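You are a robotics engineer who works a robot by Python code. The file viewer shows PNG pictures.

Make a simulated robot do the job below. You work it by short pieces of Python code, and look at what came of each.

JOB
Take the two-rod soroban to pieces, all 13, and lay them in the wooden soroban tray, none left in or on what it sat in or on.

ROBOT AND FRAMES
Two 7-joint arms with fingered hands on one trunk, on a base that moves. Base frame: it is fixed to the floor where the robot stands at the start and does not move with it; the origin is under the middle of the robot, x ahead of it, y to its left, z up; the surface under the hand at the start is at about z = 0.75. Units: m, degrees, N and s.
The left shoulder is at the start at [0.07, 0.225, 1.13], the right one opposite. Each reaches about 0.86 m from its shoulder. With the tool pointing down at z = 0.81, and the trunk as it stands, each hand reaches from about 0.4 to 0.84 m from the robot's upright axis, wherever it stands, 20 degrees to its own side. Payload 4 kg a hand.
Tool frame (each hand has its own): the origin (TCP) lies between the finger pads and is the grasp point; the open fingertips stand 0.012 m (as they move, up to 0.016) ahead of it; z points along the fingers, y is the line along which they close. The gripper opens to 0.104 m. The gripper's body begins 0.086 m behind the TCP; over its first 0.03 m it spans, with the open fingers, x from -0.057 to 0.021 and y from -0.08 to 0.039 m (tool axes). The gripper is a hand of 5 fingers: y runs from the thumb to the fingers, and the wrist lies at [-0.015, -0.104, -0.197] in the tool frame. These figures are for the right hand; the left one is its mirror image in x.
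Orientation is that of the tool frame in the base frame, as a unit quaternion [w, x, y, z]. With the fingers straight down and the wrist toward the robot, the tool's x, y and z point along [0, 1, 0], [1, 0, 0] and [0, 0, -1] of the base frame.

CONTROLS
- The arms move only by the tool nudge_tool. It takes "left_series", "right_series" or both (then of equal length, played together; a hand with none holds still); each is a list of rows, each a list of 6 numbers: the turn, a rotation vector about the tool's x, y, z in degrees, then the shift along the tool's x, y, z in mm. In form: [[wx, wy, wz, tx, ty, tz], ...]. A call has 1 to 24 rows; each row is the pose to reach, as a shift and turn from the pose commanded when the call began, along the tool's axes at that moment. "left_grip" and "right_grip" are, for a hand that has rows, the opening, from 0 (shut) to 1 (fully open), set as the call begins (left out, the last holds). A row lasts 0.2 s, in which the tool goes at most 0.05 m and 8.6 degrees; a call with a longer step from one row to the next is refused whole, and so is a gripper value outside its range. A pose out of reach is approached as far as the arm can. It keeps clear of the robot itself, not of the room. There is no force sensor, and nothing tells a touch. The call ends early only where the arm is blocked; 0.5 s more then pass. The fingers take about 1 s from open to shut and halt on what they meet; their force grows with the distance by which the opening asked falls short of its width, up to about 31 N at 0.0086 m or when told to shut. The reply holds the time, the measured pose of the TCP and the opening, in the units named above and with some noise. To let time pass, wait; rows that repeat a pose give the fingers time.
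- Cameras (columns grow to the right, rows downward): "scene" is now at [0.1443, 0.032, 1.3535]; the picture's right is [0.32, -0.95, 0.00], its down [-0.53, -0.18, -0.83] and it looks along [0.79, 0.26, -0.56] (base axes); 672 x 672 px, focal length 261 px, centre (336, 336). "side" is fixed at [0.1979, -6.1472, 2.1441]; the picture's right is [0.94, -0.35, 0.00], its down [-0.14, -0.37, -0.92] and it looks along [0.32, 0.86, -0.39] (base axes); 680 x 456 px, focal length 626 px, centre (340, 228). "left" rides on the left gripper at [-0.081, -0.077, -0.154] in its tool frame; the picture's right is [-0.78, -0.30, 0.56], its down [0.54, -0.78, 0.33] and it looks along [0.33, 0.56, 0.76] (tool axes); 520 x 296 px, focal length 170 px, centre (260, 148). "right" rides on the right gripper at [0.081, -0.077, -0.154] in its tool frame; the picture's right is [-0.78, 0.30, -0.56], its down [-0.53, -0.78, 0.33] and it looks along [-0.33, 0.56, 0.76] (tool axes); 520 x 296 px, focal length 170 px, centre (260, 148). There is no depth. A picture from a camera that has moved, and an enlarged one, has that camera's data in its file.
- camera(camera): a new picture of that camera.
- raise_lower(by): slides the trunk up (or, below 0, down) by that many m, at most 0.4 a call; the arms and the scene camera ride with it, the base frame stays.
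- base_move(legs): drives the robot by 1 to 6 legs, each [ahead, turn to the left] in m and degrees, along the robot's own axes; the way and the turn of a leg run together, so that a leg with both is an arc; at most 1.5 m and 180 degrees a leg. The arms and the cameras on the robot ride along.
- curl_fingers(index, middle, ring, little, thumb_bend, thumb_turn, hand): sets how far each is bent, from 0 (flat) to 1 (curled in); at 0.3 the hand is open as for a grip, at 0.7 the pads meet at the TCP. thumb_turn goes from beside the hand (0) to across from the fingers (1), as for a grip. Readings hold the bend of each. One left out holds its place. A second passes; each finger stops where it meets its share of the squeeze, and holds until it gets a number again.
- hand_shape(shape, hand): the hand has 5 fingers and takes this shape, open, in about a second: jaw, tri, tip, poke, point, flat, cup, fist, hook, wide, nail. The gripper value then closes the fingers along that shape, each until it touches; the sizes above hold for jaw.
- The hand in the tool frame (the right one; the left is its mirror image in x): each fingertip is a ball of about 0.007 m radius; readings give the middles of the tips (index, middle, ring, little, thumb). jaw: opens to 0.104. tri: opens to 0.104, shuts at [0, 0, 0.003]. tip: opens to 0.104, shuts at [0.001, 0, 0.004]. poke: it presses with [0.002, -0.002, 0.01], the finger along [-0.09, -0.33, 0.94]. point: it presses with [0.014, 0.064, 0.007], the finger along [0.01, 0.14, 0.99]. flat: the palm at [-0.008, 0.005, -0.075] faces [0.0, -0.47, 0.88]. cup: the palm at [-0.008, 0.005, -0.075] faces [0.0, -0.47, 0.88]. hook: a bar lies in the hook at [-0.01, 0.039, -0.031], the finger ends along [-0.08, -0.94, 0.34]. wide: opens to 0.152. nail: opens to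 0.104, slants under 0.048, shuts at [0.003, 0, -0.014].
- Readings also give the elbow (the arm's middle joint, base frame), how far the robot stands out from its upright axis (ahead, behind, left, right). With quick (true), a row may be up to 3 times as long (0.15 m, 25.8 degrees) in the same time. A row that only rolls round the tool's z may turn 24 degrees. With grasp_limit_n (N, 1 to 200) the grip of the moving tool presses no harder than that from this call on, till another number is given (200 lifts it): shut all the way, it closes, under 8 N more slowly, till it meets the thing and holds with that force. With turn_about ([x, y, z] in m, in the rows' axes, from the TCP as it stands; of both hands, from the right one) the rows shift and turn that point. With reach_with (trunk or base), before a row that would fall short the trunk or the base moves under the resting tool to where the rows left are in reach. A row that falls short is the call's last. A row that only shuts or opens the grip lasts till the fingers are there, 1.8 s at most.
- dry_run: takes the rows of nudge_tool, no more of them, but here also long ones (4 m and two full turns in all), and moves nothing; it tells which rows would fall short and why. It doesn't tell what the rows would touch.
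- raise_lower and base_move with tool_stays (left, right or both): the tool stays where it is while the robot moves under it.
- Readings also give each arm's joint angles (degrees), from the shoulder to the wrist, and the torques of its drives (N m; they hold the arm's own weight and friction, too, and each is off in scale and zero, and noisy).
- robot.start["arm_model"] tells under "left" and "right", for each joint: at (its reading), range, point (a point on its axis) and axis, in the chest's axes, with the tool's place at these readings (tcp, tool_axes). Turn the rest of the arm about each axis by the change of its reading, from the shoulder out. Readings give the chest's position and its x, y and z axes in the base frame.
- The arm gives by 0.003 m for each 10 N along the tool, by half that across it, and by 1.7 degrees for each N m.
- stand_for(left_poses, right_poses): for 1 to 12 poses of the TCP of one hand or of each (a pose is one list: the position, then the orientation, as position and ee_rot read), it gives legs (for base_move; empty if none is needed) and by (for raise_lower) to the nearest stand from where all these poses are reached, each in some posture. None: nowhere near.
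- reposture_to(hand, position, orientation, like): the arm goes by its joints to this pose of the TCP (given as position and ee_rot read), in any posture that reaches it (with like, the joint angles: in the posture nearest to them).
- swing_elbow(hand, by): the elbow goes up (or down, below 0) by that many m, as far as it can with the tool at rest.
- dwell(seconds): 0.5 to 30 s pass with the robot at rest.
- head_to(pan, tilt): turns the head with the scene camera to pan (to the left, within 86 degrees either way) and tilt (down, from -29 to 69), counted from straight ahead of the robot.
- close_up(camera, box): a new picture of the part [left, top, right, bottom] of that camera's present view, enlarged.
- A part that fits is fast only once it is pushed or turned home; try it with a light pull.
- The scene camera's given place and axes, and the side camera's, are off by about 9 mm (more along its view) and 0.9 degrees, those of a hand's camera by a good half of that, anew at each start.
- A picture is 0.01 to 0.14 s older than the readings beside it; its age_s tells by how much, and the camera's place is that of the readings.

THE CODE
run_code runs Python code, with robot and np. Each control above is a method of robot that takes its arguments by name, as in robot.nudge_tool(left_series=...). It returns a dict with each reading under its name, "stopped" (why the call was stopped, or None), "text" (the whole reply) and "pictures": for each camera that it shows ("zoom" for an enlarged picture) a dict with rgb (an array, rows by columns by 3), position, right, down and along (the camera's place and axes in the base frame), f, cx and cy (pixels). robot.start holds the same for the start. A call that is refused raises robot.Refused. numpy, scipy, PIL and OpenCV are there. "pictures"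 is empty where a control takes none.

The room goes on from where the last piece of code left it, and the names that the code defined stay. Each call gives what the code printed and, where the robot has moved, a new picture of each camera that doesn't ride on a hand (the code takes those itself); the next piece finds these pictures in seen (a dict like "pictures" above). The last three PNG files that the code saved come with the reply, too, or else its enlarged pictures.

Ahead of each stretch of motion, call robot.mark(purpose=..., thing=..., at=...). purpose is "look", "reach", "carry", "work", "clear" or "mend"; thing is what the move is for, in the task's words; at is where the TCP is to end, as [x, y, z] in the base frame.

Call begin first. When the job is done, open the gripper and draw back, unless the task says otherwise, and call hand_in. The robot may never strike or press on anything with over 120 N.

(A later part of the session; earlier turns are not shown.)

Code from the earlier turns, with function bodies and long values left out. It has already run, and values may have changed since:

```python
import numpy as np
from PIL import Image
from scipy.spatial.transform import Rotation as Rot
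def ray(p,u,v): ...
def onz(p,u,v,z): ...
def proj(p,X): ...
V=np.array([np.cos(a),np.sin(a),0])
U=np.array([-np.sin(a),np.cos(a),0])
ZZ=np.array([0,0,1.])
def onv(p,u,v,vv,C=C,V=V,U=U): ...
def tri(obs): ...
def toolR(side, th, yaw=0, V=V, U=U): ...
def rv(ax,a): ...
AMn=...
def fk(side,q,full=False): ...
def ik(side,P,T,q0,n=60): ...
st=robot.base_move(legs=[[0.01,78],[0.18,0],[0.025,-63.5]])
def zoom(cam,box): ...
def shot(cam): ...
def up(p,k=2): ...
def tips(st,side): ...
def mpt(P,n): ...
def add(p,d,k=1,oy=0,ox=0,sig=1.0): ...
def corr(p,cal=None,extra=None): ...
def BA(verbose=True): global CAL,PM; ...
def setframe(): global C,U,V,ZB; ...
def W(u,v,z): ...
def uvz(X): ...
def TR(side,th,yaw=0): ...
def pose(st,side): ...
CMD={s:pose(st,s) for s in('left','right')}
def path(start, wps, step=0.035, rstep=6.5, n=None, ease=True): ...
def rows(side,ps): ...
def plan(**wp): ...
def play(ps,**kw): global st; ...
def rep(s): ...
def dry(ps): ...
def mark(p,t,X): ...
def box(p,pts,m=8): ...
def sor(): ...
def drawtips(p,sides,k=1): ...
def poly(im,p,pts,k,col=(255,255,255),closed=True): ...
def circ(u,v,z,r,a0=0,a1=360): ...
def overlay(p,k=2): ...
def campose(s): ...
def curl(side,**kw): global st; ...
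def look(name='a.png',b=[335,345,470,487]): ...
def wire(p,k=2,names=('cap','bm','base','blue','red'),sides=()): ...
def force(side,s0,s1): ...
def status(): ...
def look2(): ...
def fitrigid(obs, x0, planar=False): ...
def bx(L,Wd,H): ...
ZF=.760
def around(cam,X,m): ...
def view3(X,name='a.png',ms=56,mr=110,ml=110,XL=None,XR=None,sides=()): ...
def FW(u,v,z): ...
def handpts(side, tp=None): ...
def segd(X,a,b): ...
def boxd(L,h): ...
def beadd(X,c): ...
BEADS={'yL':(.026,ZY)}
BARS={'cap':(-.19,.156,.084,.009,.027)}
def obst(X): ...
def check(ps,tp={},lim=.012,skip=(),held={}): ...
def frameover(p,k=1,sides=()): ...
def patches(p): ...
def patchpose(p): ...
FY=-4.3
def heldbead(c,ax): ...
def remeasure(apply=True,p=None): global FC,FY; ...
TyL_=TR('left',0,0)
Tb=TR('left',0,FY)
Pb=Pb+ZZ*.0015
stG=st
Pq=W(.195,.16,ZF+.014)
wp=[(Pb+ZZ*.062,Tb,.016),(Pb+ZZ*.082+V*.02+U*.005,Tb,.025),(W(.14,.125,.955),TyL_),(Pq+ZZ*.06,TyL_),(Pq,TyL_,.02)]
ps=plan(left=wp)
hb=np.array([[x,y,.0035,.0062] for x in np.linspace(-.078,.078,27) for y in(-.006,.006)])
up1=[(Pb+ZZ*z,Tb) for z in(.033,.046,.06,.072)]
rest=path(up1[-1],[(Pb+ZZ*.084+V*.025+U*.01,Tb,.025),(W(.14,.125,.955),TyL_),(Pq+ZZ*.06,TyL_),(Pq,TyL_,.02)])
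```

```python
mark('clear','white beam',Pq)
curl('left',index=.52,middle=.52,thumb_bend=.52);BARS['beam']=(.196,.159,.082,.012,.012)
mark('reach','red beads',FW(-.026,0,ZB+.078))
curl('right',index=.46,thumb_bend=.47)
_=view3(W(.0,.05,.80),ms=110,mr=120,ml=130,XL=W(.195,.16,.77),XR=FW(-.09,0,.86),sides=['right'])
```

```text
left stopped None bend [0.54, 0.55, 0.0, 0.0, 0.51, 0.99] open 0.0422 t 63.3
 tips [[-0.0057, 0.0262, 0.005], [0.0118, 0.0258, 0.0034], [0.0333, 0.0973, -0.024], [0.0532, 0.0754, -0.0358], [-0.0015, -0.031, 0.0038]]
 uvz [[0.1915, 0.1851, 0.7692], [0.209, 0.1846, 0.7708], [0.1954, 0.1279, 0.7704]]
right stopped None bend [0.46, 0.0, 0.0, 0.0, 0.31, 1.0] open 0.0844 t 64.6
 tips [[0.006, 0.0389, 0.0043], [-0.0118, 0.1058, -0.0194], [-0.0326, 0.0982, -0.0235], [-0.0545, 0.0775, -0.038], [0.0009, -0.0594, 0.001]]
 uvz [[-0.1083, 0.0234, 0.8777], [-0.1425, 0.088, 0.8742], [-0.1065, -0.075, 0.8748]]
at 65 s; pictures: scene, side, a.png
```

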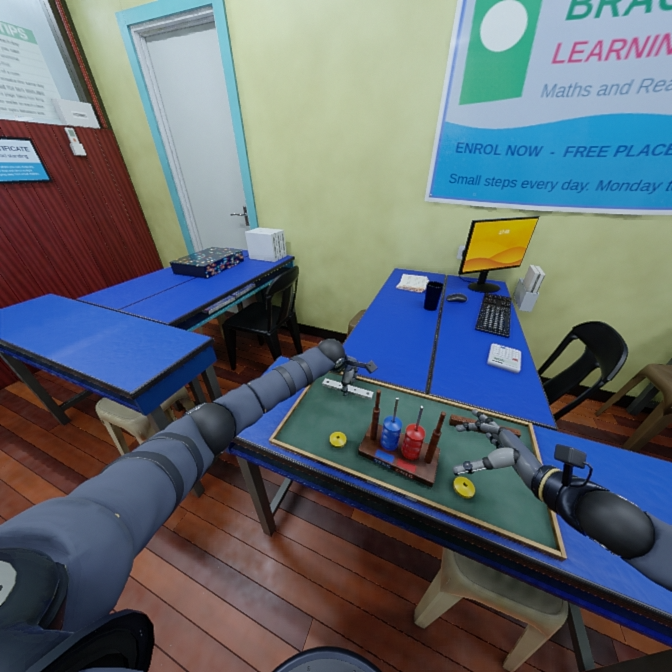

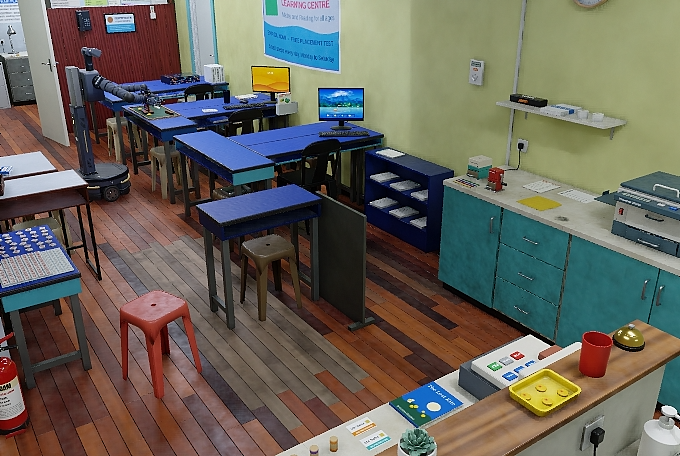

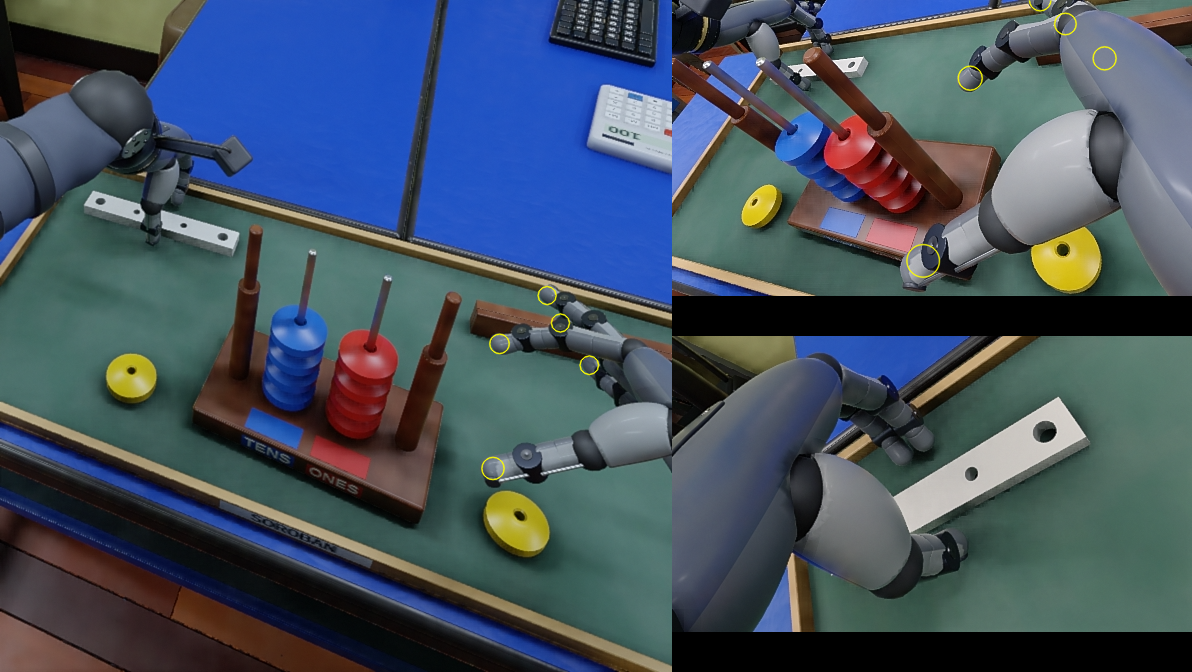

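```python
curl('right',index=.46,middle=.3,thumb_bend=.47)
_=view3(FW(-.1,0,.86),ms=50,mr=120,ml=130,sides=['right'])
```

```text
right stopped None bend [0.46, 0.09, 0.0, 0.0, 0.33, 1.0] open 0.0814 t 65.9
 tips [[0.006, 0.0389, 0.0043], [-0.0126, 0.0919, -0.0046], [-0.0326, 0.0982, -0.0235], [-0.0545, 0.0775, -0.038], [-0.0006, -0.0571, 0.0022]]
 uvz [[-0.1083, 0.0234, 0.8777], [-0.1291, 0.0751, 0.8661], [-0.1064, -0.0727, 0.8729]]
at 66 s; pictures: scene, side, a.png
```

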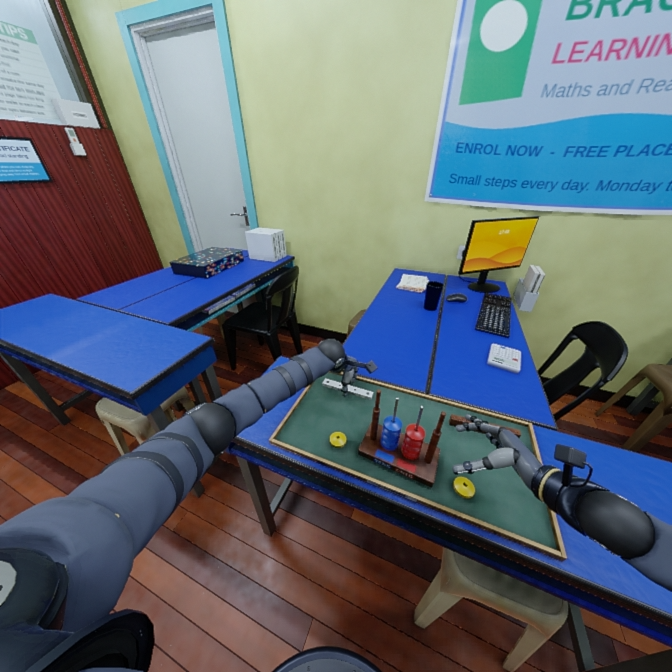

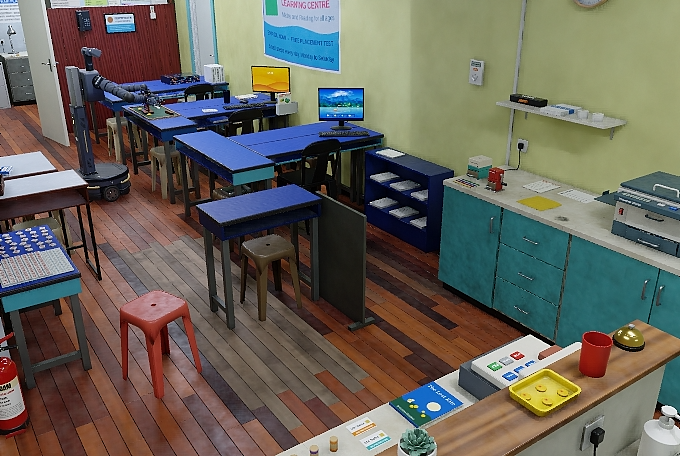

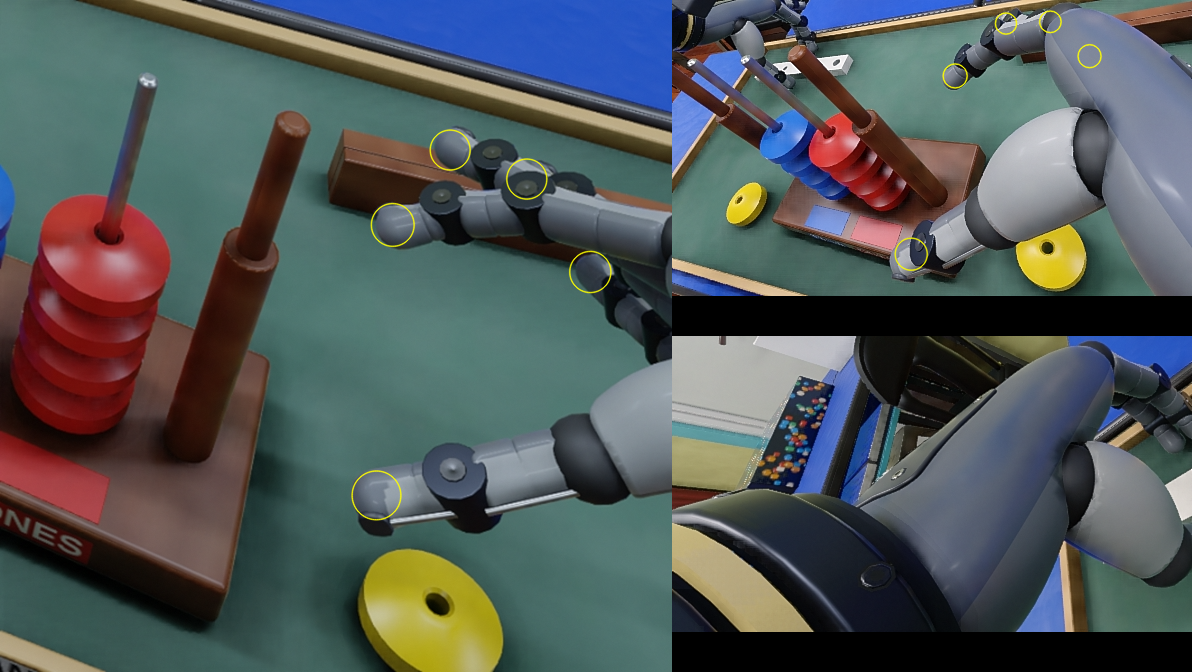

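```python
def chest(): return np.array(st['chest position']),np.array(st['chest axes']).T
def ik_min(side,P,T,q0,n=25):
    o,Rc=chest();P=Rc.T@(P-o);T=Rc.T@T;q=np.array(q0,float);rg=AMn[side]['rg']
    for it in range(n):
        p,t,pts,axs=fk(side,q,True);e=np.r_[P-p,0.2*Rot.from_matrix(T@t.T).as_rotvec()]
        if np.linalg.norm(e)<1e-5: break
        J=np.vstack([np.cross(axs,p-pts).T,0.2*axs.T]);dq=J.T@np.linalg.solve(J@J.T+1e-5*np.eye(6),e)
        dq*=min(1,0.1/np.abs(dq).max());q=np.clip(q+np.degrees(dq),rg[:,0],rg[:,1])
    return q,np.linalg.norm(e)
def swivel(side,q,dz):
    q=np.array(q,float);P0_,T0_,pts,_=fk(side,q,True);z0=pts[3][2];o,Rc=chest()
    for i in range(400):
        p,t,pts,axs=fk(side,q,True)
        if abs(pts[3][2]-z0-dz)<.002: break
        J=np.vstack([np.cross(axs,p-pts).T,0.2*axs.T]);n=np.linalg.svd(J)[2][-1]
        g=np.cross(axs[:3],pts[3]-pts[:3])[:,2]@n[:3];q=q+np.sign(g*(z0+dz-pts[3][2]))*n*.5
        q,_=ik_min(side,o+Rc@P0_,Rc@T0_,q,3)
    return q
G2={'right':np.array([.005,0,.004]),'left':np.array([-.005,0,.004])}
def beadpose(side,z,th):
    s=-1 if side=='right' else 1;T=TR(side,th,FY);return FW(s*.026,0,z)-T@G2[side],T
def placepose(side,u,v,th,z,yaw=0):
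    T=TR(side,th,yaw);return W(u,v,z)-T@G2[side],T
for dz in(0,-.06,-.11):
    q=swivel('right',st['right_joint angles'],dz);print('dz',dz,q.round())
    for nm,(P,T) in [('r3',beadpose('right',.8585,60)),('top',beadpose('right',.965,60)),('out',placepose('right',-.14,-.02,45,.95)),('pl',placepose('right',-.25,-.03,25,.776)),('mid',placepose('right',-.15,-.01,50,.84)),('r0',beadpose('right',.7925,57)),('top',beadpose('right',.965,57))]:
        q,e=ik_min('right',P,T,q,60);print('  ',nm,q.round(),round(e,4),(chest()[0][2]+fk('right',q,True)[2][3][2]).round(3))
tpo=np.array([[.006,.0389,.0043],[-.0114,.0588,.0034],[-.0326,.0982,-.0235],[-.0545,.0775,-.038],[.003,-.038,.003]])
tpc=tpo.copy();tpc[0,1]=.028;tpc[4,1]=-.028
for th in(50,55,60,65):
    print(th);check({'right':[beadpose('right',.7925,th),beadpose('right',.8585,th)]},tp={'right':tpc},lim=.02,skip=['r0','r1','r2','r3'])
```

```text
dz 0 [  49.   64.  -74.  116. -156.   16.  -65.]
   r3 [  44.   49.  -69.  113. -164.   28.  -63.] 0.0 0.97
   top [  59.   53.  -70.  122. -148.   38.  -65.] 0.0 1.027
   out [  72.   71.  -80.  122. -117.   34.  -98.] 0.0 1.096
   pl [  60.   74.  -89.  112. -137.   28. -105.] 0.0 1.075
   mid [  58.   67.  -84.  111. -129.   14.  -96.] 0.0 1.055
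   r0 [  33.   43.  -62.  106. -164.   25.  -75.] 0.0 0.924
   top [  53.   49.  -60.  122. -143.   45.  -75.] 0.0 1.002
dz -0.06 [  27.   58.  -46.  116. -134.   24.  -95.]
   r3 [  26.   41.  -46.  113. -149.   34.  -91.] 0.0 0.905
   top [  37.   43.  -43.  122. -141.   49.  -88.] 0.0 0.94
   out [  41.   64.  -43.  122. -116.   47. -109.] 0.0 1.022
   pl [  27.   70.  -50.  112. -131.   36. -120.] 0.0 1.023
   mid [  29.   62.  -48.  111. -117.   26. -119.] 0.0 0.99
   r0 [  20.   36.  -43.  106. -150.   31. -101.] 0.0 0.876
   top [  35.   38.  -37.  122. -140.   56.  -94.] 0.0 0.922
dz -0.11 [  15.   49.  -29.  116. -127.   33. -111.]
   r3 [  18.   33.  -34.  113. -144.   40. -106.] 0.0 0.868
   top [  29.   33.  -30.  122. -140.   57.  -99.] 0.0 0.893
   out [  28.   54.  -24.  122. -118.   58. -116.] 0.0 0.964
   pl [  11.   62.  -28.  112. -129.   45. -131.] 0.0 0.973
   mid [  15.   52.  -27.  111. -116.   38. -130.] 0.0 0.933
   r0 [  13.   28.  -32.  106. -144.   36. -117.] 0.0 0.846
   top [  28.   28.  -26.  122. -141.   64. -105.] 0.0 0.878
50
clearances mm: [('r', 'floor', np.float64(6.9), 'f3', 0), ('r', 'base', np.float64(3.1), 'thumb', 0), ('r', 'post-1', np.float64(5.2), 'palm', 0), ('r', 'rod-1', np.float64(17.1), 'thumb', 0)]
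55
clearances mm: [('r', 'floor', np.float64(0.9), 'f3', 0), ('r', 'base', np.float64(2.9), 'thumb', 0), ('r', 'post-1', np.float64(10.0), 'palm', 0), ('r', 'rod-1', np.float64(17.1), 'thumb', 0), ('r', 'p_yR', np.float64(15.7), 'palm', 0)]
60
clearances mm: [('r', 'floor', np.float64(-5.0), 'f3', 0), ('r', 'base', np.float64(2.8), 'thumb', 0), ('r', 'post-1', np.float64(14.4), 'palm', 0), ('r', 'rod-1', np.float64(17.1), 'thumb', 0), ('r', 'p_yR', np.float64(6.6), 'palm', 0)]
65
clearances mm: [('r', 'floor', np.float64(-10.7), 'f3', 0), ('r', 'rim', np.float64(18.6), 'palm', 0), ('r', 'base', np.float64(2.6), 'thumb', 0), ('r', 'post-1', np.float64(17.7), 'palm', 0), ('r', 'rod-1', np.float64(17.1), 'thumb', 0), ('r', 'p_yR', np.float64(-2.6), 'palm', 0)]
at 66 s; pictures: none, as the robot has not moved
```

```python
st=robot.swing_elbow(hand='right',by=-0.085);rep('right');print(st['stopped'],st['right_bend'],st['right_fingertips'])
```

```text
right uvz [-0.1123 -0.0157  0.8744] err mm [-0.8 -1.1 -0.6] rot err [-0.02 -0.09  0.14] q [20.0, 53.8, -36.1, 116.6, -129.2, 29.1, -104.8] elbow [-0.4964 -0.3571  0.9431] t 67.4
None [0.46, 0.13, 0.0, 0.0, 0.33, 0.99] [[0.006, 0.0389, 0.0043], [-0.0119, 0.0847, 0.0001], [-0.0326, 0.0982, -0.0235], [-0.0545, 0.0775, -0.038], [0.0003, -0.059, 0.002]]
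at 67 s; pictures: scene, side
```

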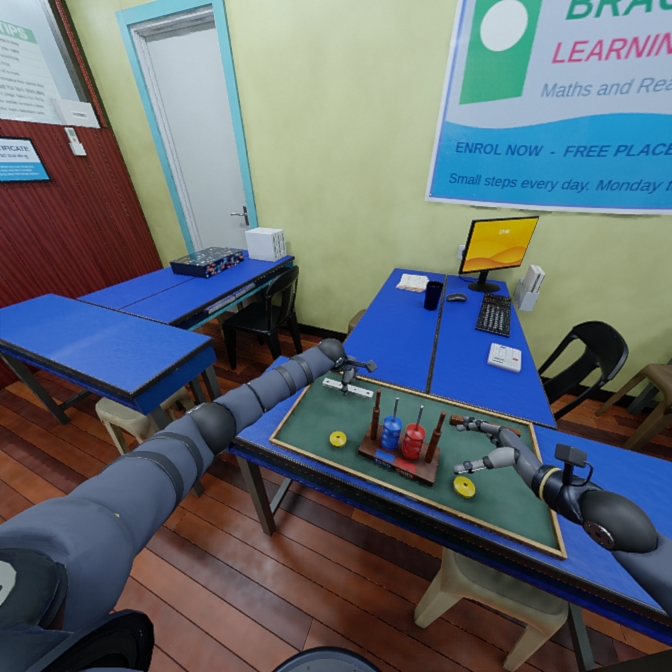

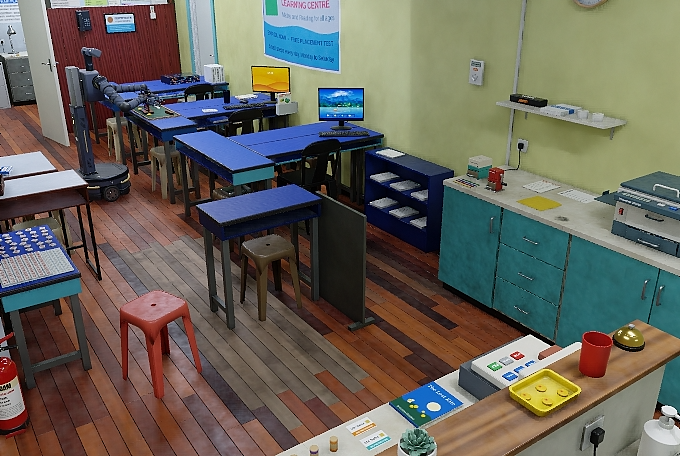

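```python
remeasure()
ZR=[ZB+.012+.022*i for i in range(4)]
Pg,Tg=beadpose('right',ZR[3],55)
wpR=[(Pg-Tg[:,2]*.025,Tg,.025),(Pg,Tg,.018)]
wpL=[(W(.195,.155,.81),TR('left',5,0),.025),(W(.17,.08,.865),TR('left',30,FY)),(FW(.115,0,.88),TR('left',55,FY))]
ps={'right':path(CMD['right'],wpR),'left':path(CMD['left'],wpL)}
check(ps)
mark('reach','top red bead',Pg)
play(ps,grasp_limit_n=20)
print(st['right_bend'],st['right_fingertips'],uvz(tips(st,'right'))[[0,1,4]],uvz(FW(-.026,0,ZR[3])))
_=view3(FW(-.05,0,.86),ms=50,mr=100,ml=70,sides=['right'])
```

```text
frame moved mm [0.  0.1] deg 0.36
clearances mm: [('r', 'r3', np.float64(9.9), 'f0', 5)]
hand-hand min 0.122 11
right uvz [-0.0289 -0.0085  0.858 ] err mm [ 0.  -0.   1.3] rot err [0.2  0.04 0.28] q [24.6, 37.0, -40.6, 114.2, -147.0, 43.2, -99.4] elbow [-0.4208 -0.321   0.8881] t 70.2
left uvz [0.1205 0.0043 0.8798] err mm [ 2.7  1.7 -0.2] rot err [ 0.46 -0.13  0.17] q [29.6, 39.2, -29.6, 99.6, 78.7, -49.7, 33.6] elbow [ 0.4161 -0.3685  0.9117] t 70.2
[0.46, 0.3, 0.0, 0.0, 0.11, 0.99] [[0.006, 0.0389, 0.0043], [-0.0112, 0.0588, 0.0032], [-0.0326, 0.0982, -0.0235], [-0.0541, 0.0784, -0.0393], [0.0, -0.0538, 0.0021]] [[-0.0248  0.0307  0.8605]
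 [-0.0369  0.0498  0.847 ]
 [-0.0234 -0.0621  0.8568]] [-0.0228 -0.008   0.8585]
at 70 s; pictures: scene, side, a.png
```

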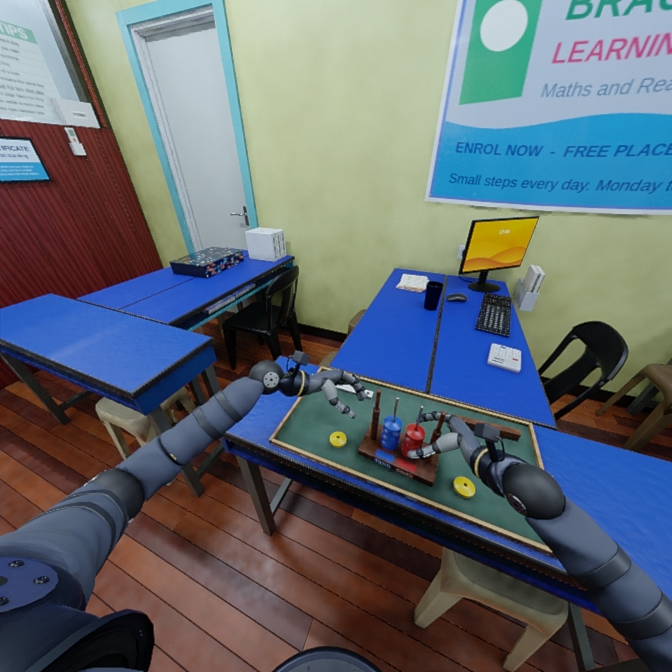

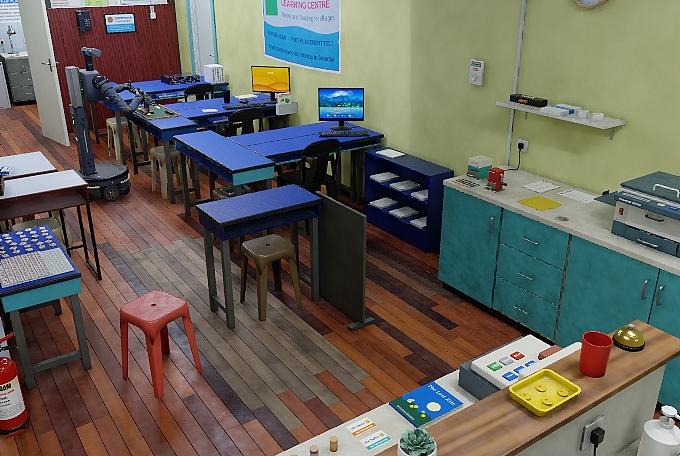

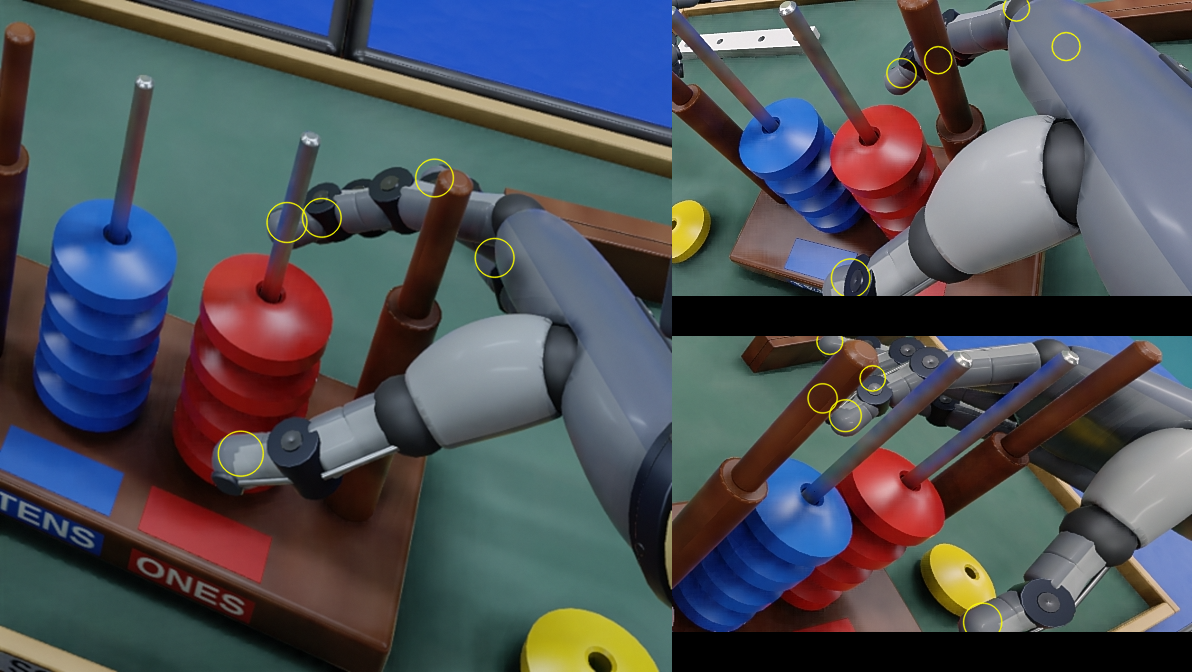

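```python
curl('right',index=.54,thumb_bend=.565)
_=view3(FW(-.05,0,.86),ms=50,mr=100,ml=70,sides=['right'])
```

```text
right stopped None bend [0.55, 0.3, 0.0, 0.0, 0.33, 0.98] open 0.0577 t 71.4
 tips [[0.0056, 0.0264, 0.0032], [-0.0112, 0.0588, 0.0032], [-0.0326, 0.0982, -0.0235], [-0.0541, 0.0784, -0.0393], [0.002, -0.0451, 0.0036]]
 uvz [[-0.0252, 0.0186, 0.8605], [-0.0371, 0.0502, 0.8467], [-0.0216, -0.0528, 0.8574]]
at 71 s; pictures: scene, side, a.png
```

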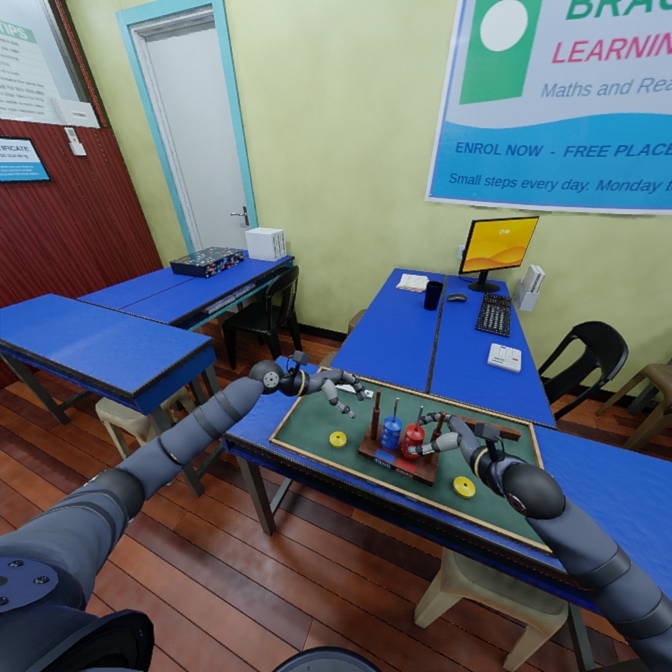

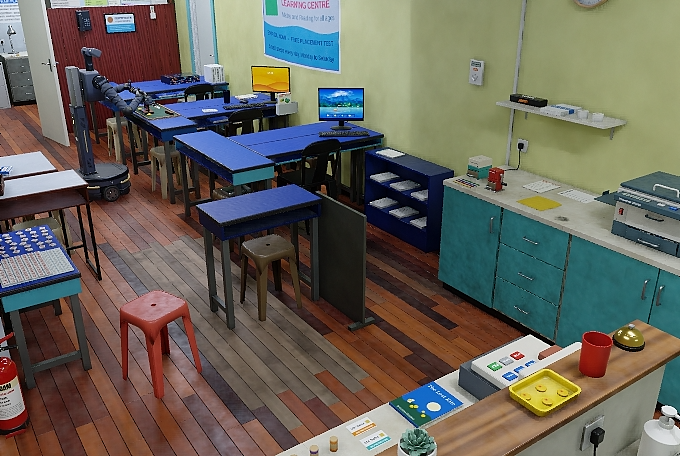

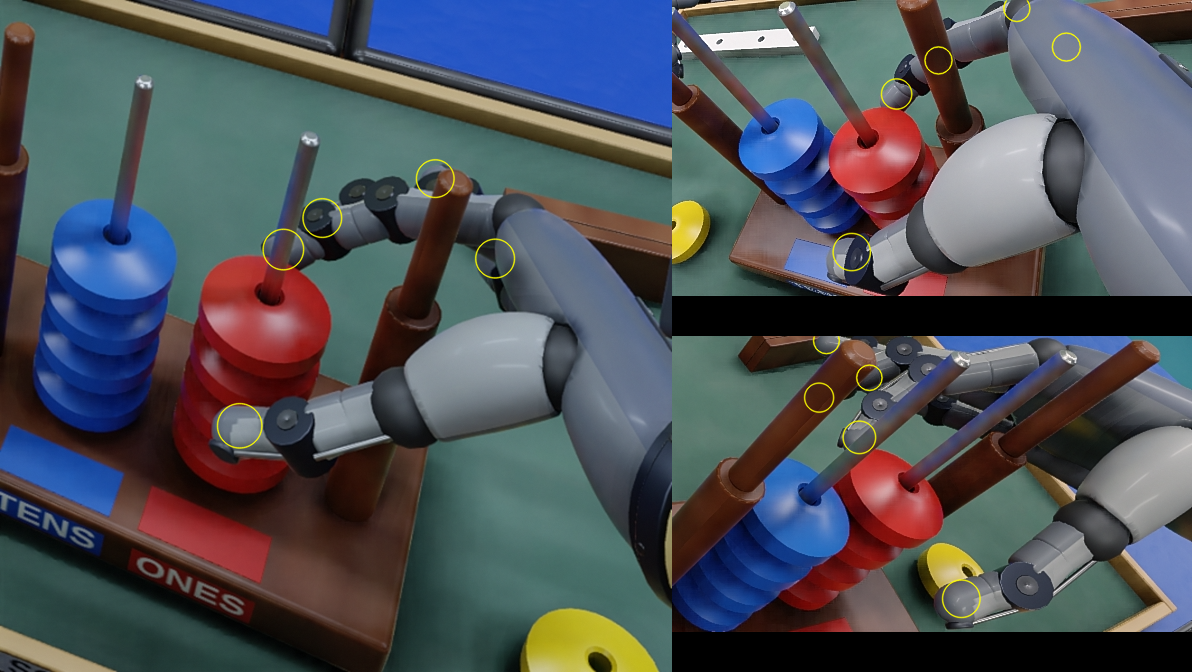

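```python
curl('right',thumb_bend=.70)
_=view3(FW(-.05,0,.86),ms=50,mr=100,ml=70,sides=['right'])
```

```text
right stopped None bend [0.54, 0.3, 0.0, 0.0, 0.34, 0.98] open 0.0381 t 72.9
 tips [[0.0077, 0.0277, 0.0038], [-0.0112, 0.0588, 0.0032], [-0.0326, 0.0982, -0.0235], [-0.0541, 0.0784, -0.0393], [0.0033, -0.0249, 0.0072]]
 uvz [[-0.0236, 0.0197, 0.8622], [-0.0371, 0.0499, 0.847], [-0.0196, -0.0328, 0.8566]]
at 73 s; pictures: scene, side, a.png
```

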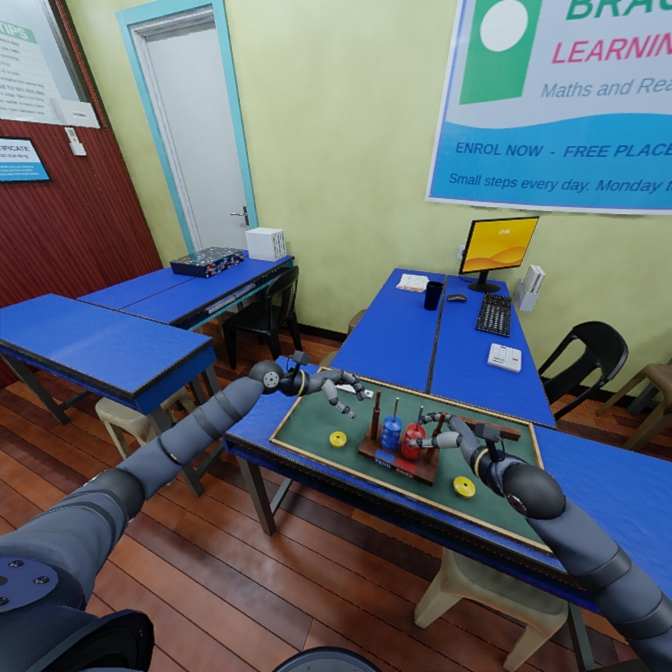

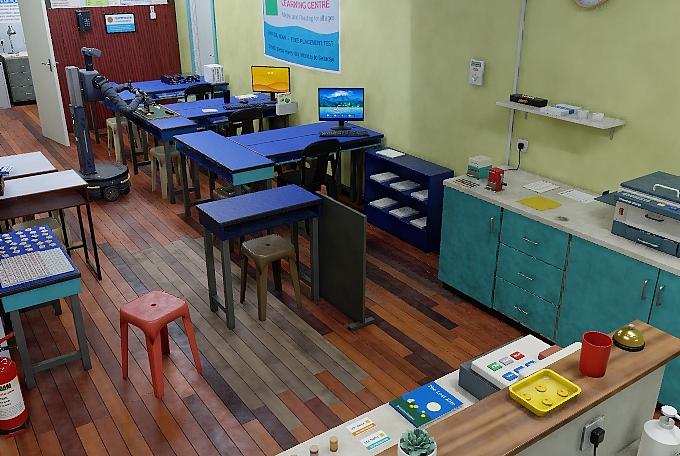

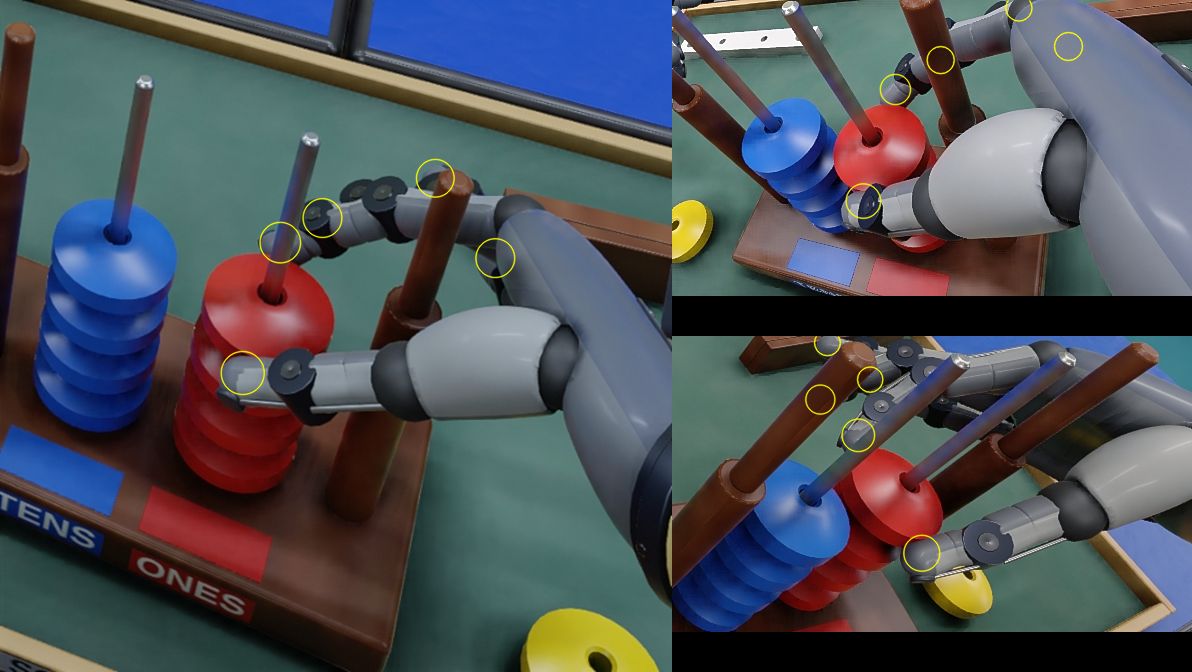

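```python
_=view3(FW(-.026,-.005,.858),ms=22,mr=45,ml=35)
a=Image.open('a.png');a.resize((1788,1008),Image.BICUBIC).save('a.png')
P,T=campose('right');print(1000*(uvz(P)-uvz(CMD['right'][0])))
```

```text
[ 1.5544  0.8187 -2.0097]
at 73 s; pictures: a.png
```

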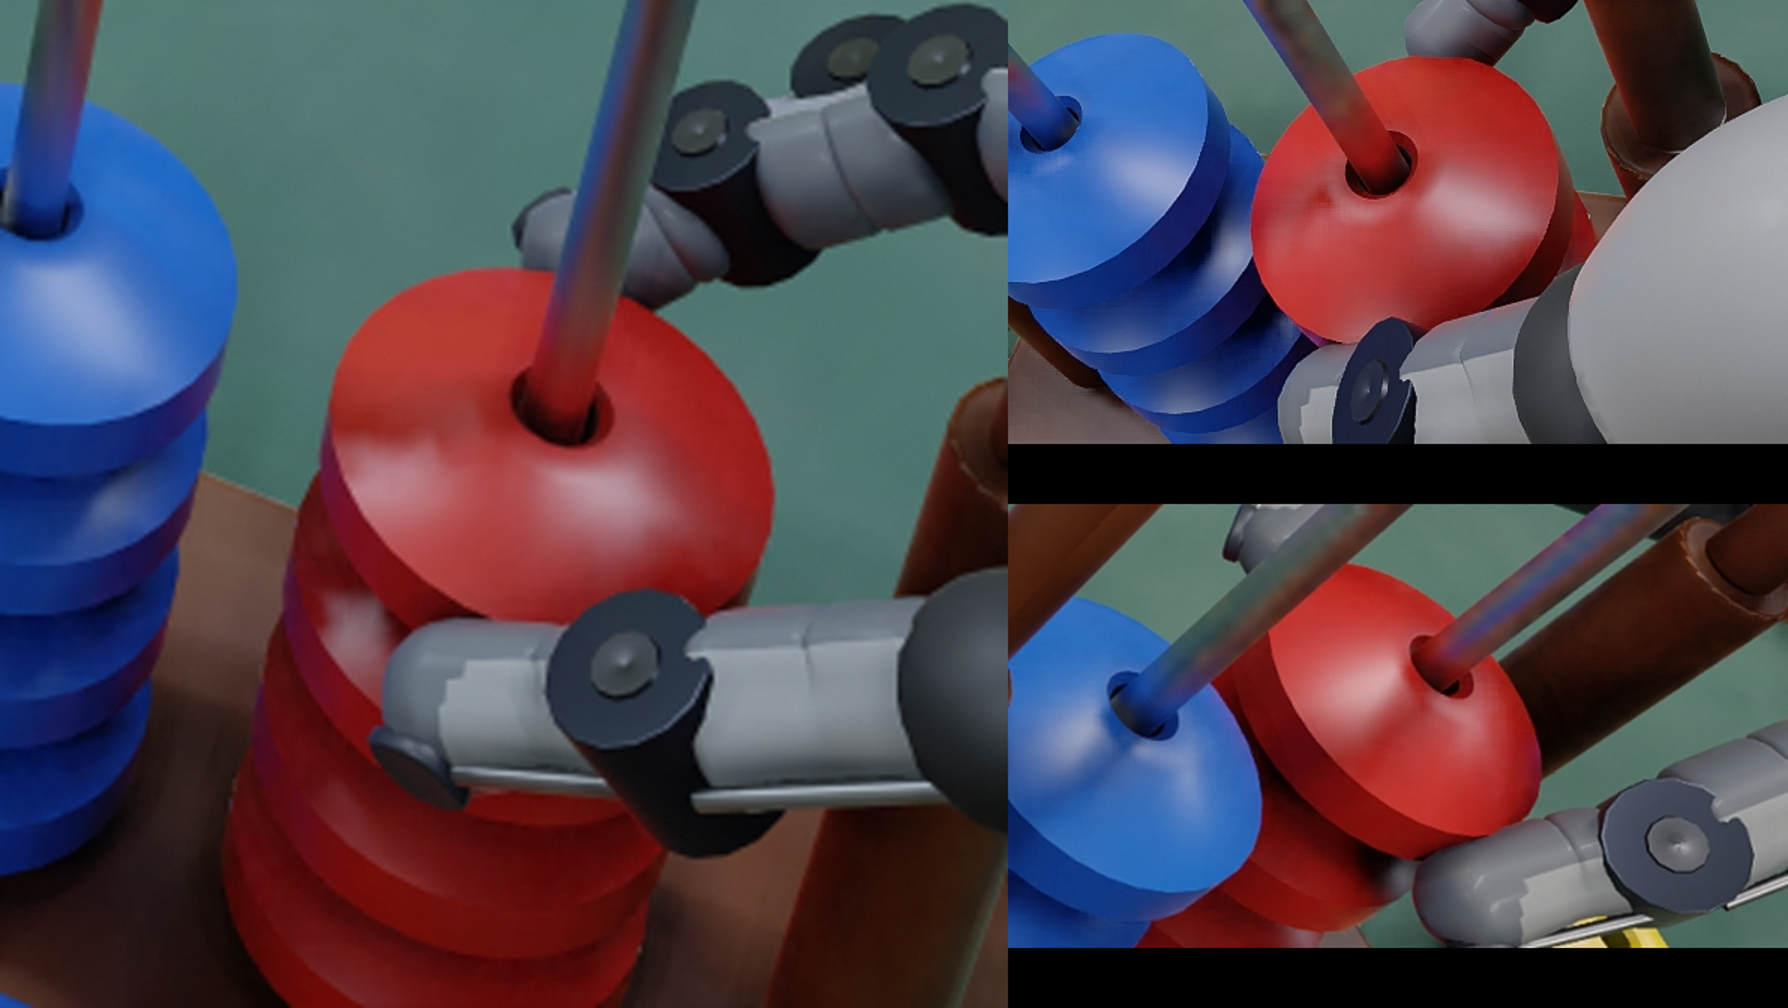

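```python
mark('work','top red bead',Pg+ZZ*.11)
play({'right':[(Pg+ZZ*z,Tg) for z in(.005,.015,.03,.042,.048)]})
print(st['right_opening'],st['right_fingertips']);remeasure(False)
_=view3(FW(-.03,-.005,.885),ms=45,mr=70,ml=55)
```

```text
right uvz [-0.0271 -0.0085  0.9038] err mm [ 1.9  0.  -0.9] rot err [ 0.21 -0.03  0.06] q [29.3, 37.6, -39.2, 118.4, -144.1, 50.2, -97.0] elbow [-0.4245 -0.3029  0.9033] t 74.2
0.0378 [[0.008, 0.0271, 0.0042], [-0.0112, 0.0588, 0.0032], [-0.0326, 0.0982, -0.0235], [-0.0541, 0.0784, -0.0393], [0.002, -0.025, 0.0072]]
frame moved mm [0.3 0. ] deg 0.06
at 74 s; pictures: scene, side, a.png
```

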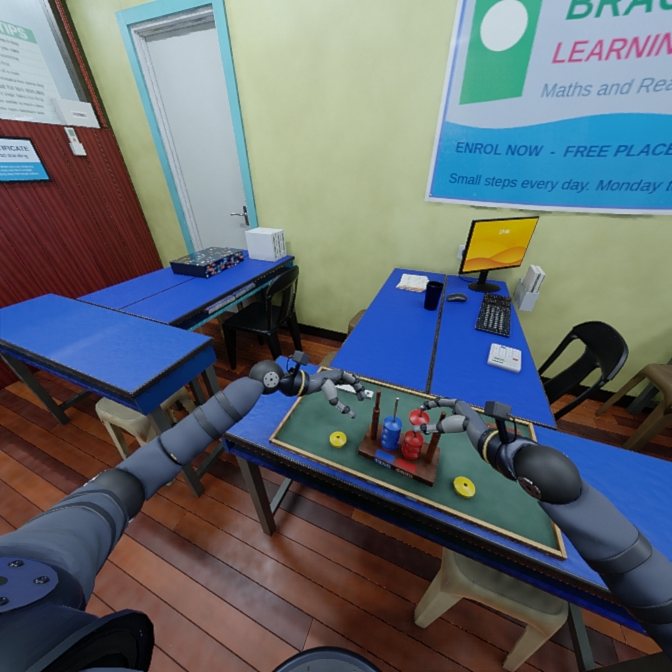

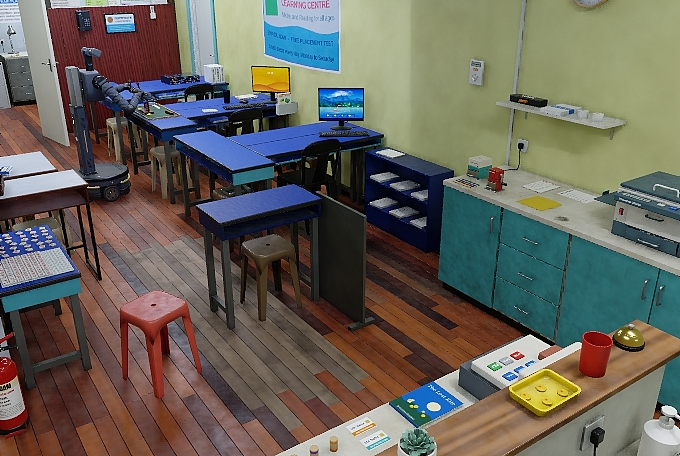

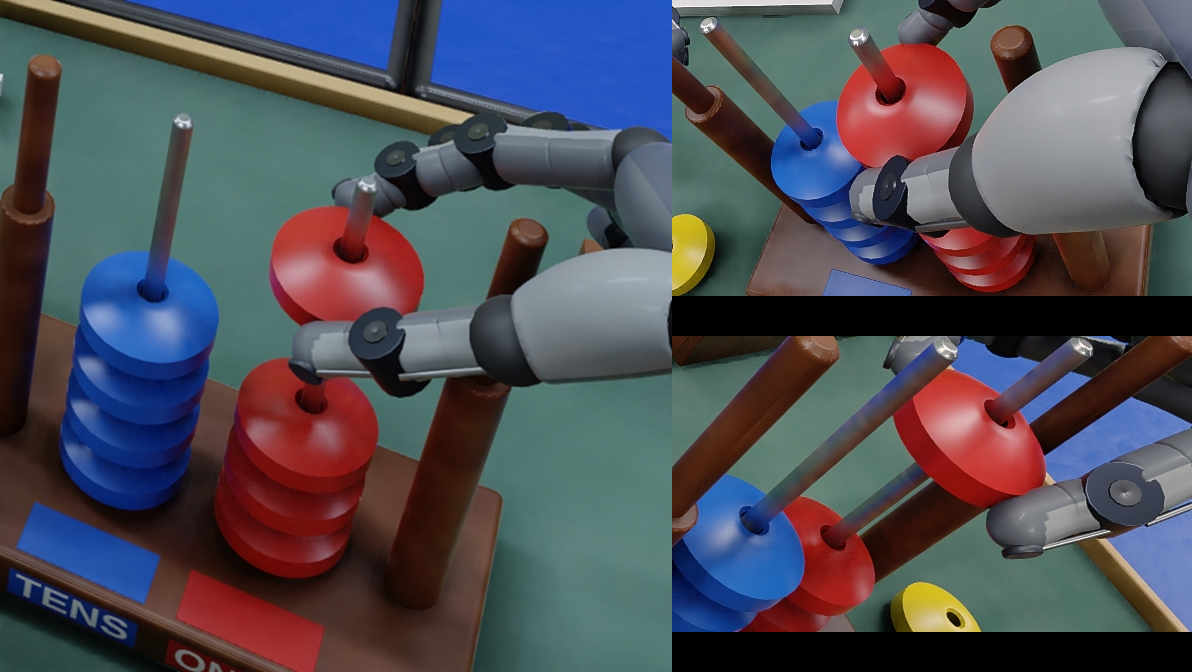

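```python
def carry(side,P0_,T0_,spot,thp=25,zc=.0165,yaw=0,z0=None):
    s=-1 if side=='right' else 1
    zb=(P0_+T0_@G2[side])[2];top=.966
    n=int(np.ceil((top-zb)/.02));start=z0 is None
    w=np.ones(n+(1 if start else 0))
    if start: w[0]=.3;w[1]=.7
    zs=np.cumsum(w)/w.sum()*(top-zb)
    upp=[(P0_+ZZ*z,T0_) for z in zs]
    Pe,Te=placepose(side,spot[0],spot[1],thp,ZF+zc,yaw)
    b0=uvz(upp[-1][0]+T0_@G2[side])
    wp=[placepose(side,b0[0]+s*.035,b0[1]+(spot[1]-b0[1])*.15,52,.974,FY)+(.028,),placepose(side,s*.135,b0[1]+(spot[1]-b0[1])*.6,42,.935,FY/2+yaw/2),(Pe+ZZ*.05,Te),(Pe,Te,.02)]
    return upp,path(upp[-1],wp)
def heldside(side,th): 
    T=TR(side,th);return heldbead(G2[side],T.T@ZZ)
del BEADS['r3']
spot=(-.268,-.022)
upp,rest=carry('right',*CMD['right'],spot,z0=1)
check({'right':rest,'left':[CMD['left']]},held={'right':heldside('right',55)});print(len(upp),len(rest));dry({'right':upp+rest})
print(np.array([uvz(P+T@G2['right']) for P,T in upp+rest]))
```

```text
clearances mm: [('r', 'floor', np.float64(3.0), 'held', 13), ('r', 'rim', np.float64(7.5), 'f2', 13)]
hand-hand min 0.146 0
3 14
{'right': 17} every row is in reach
right fingertips at the last pose, as now bent (base frame): [[0.646, 0.107, 0.778], [0.681, 0.098, 0.77], [0.726, 0.076, 0.786], [0.713, 0.047, 0.791], [0.596, 0.09, 0.773]]
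[[-0.0228 -0.008   0.9263]
 [-0.0228 -0.008   0.9462]
 [-0.0228 -0.008   0.966 ]
 [-0.0335 -0.0086  0.9705]
 [-0.0546 -0.0099  0.974 ]
 [-0.082  -0.012   0.9676]
 [-0.1111 -0.0146  0.9506]
 [-0.139  -0.0167  0.9326]
 [-0.1694 -0.0183  0.9143]
 [-0.2022 -0.0197  0.8939]
 [-0.2326 -0.0208  0.8726]
 [-0.256  -0.0216  0.8513]
 [-0.2675 -0.022   0.831 ]
 [-0.268  -0.022   0.8123]
 [-0.268  -0.022   0.7942]
 [-0.268  -0.022   0.7818]
 [-0.268  -0.022   0.7765]]
at 74 s; pictures: scene, side
```

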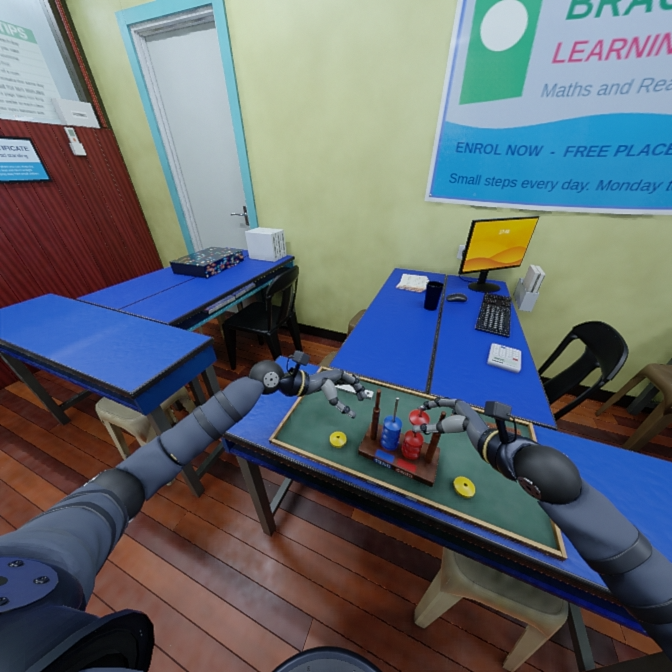

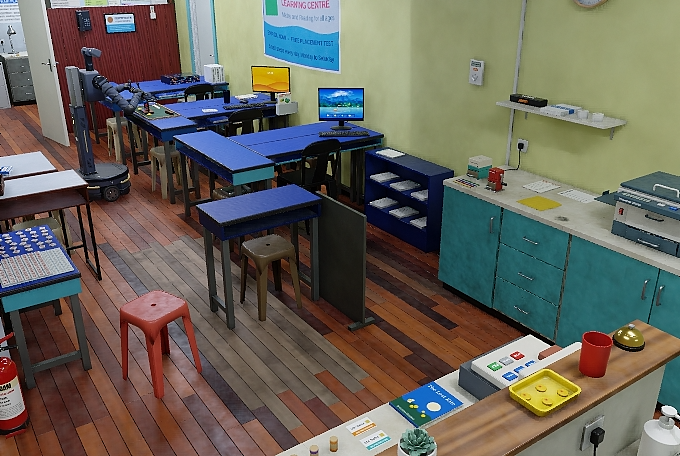

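```python
mark('carry','top red bead',rest[-1][0])
play({'right':upp+rest})
print(st['right_opening'],st['right_fingertips'],uvz(tips(st,'right'))[[0,1,4]])
_=view3(W(*spot,.775),ms=35,mr=70,ml=25)
```

```text
right uvz [-0.2729 -0.0216  0.7774] err mm [ 1.4  0.4 -0.6] rot err [-0.18  0.21 -0.1 ] q [18.5, 67.6, -37.9, 110.0, -125.1, 38.8, -129.5] elbow [-0.5409 -0.3778  1.0041] t 78.1
0.0378 [[0.008, 0.0271, 0.0042], [-0.0112, 0.0588, 0.0032], [-0.0326, 0.0982, -0.0235], [-0.0541, 0.0784, -0.0393], [0.002, -0.025, 0.0072]] [[-0.2639  0.0055  0.7768]
 [-0.2818  0.0371  0.7695]
 [-0.268  -0.0466  0.7718]]
at 78 s; pictures: scene, side, a.png
```

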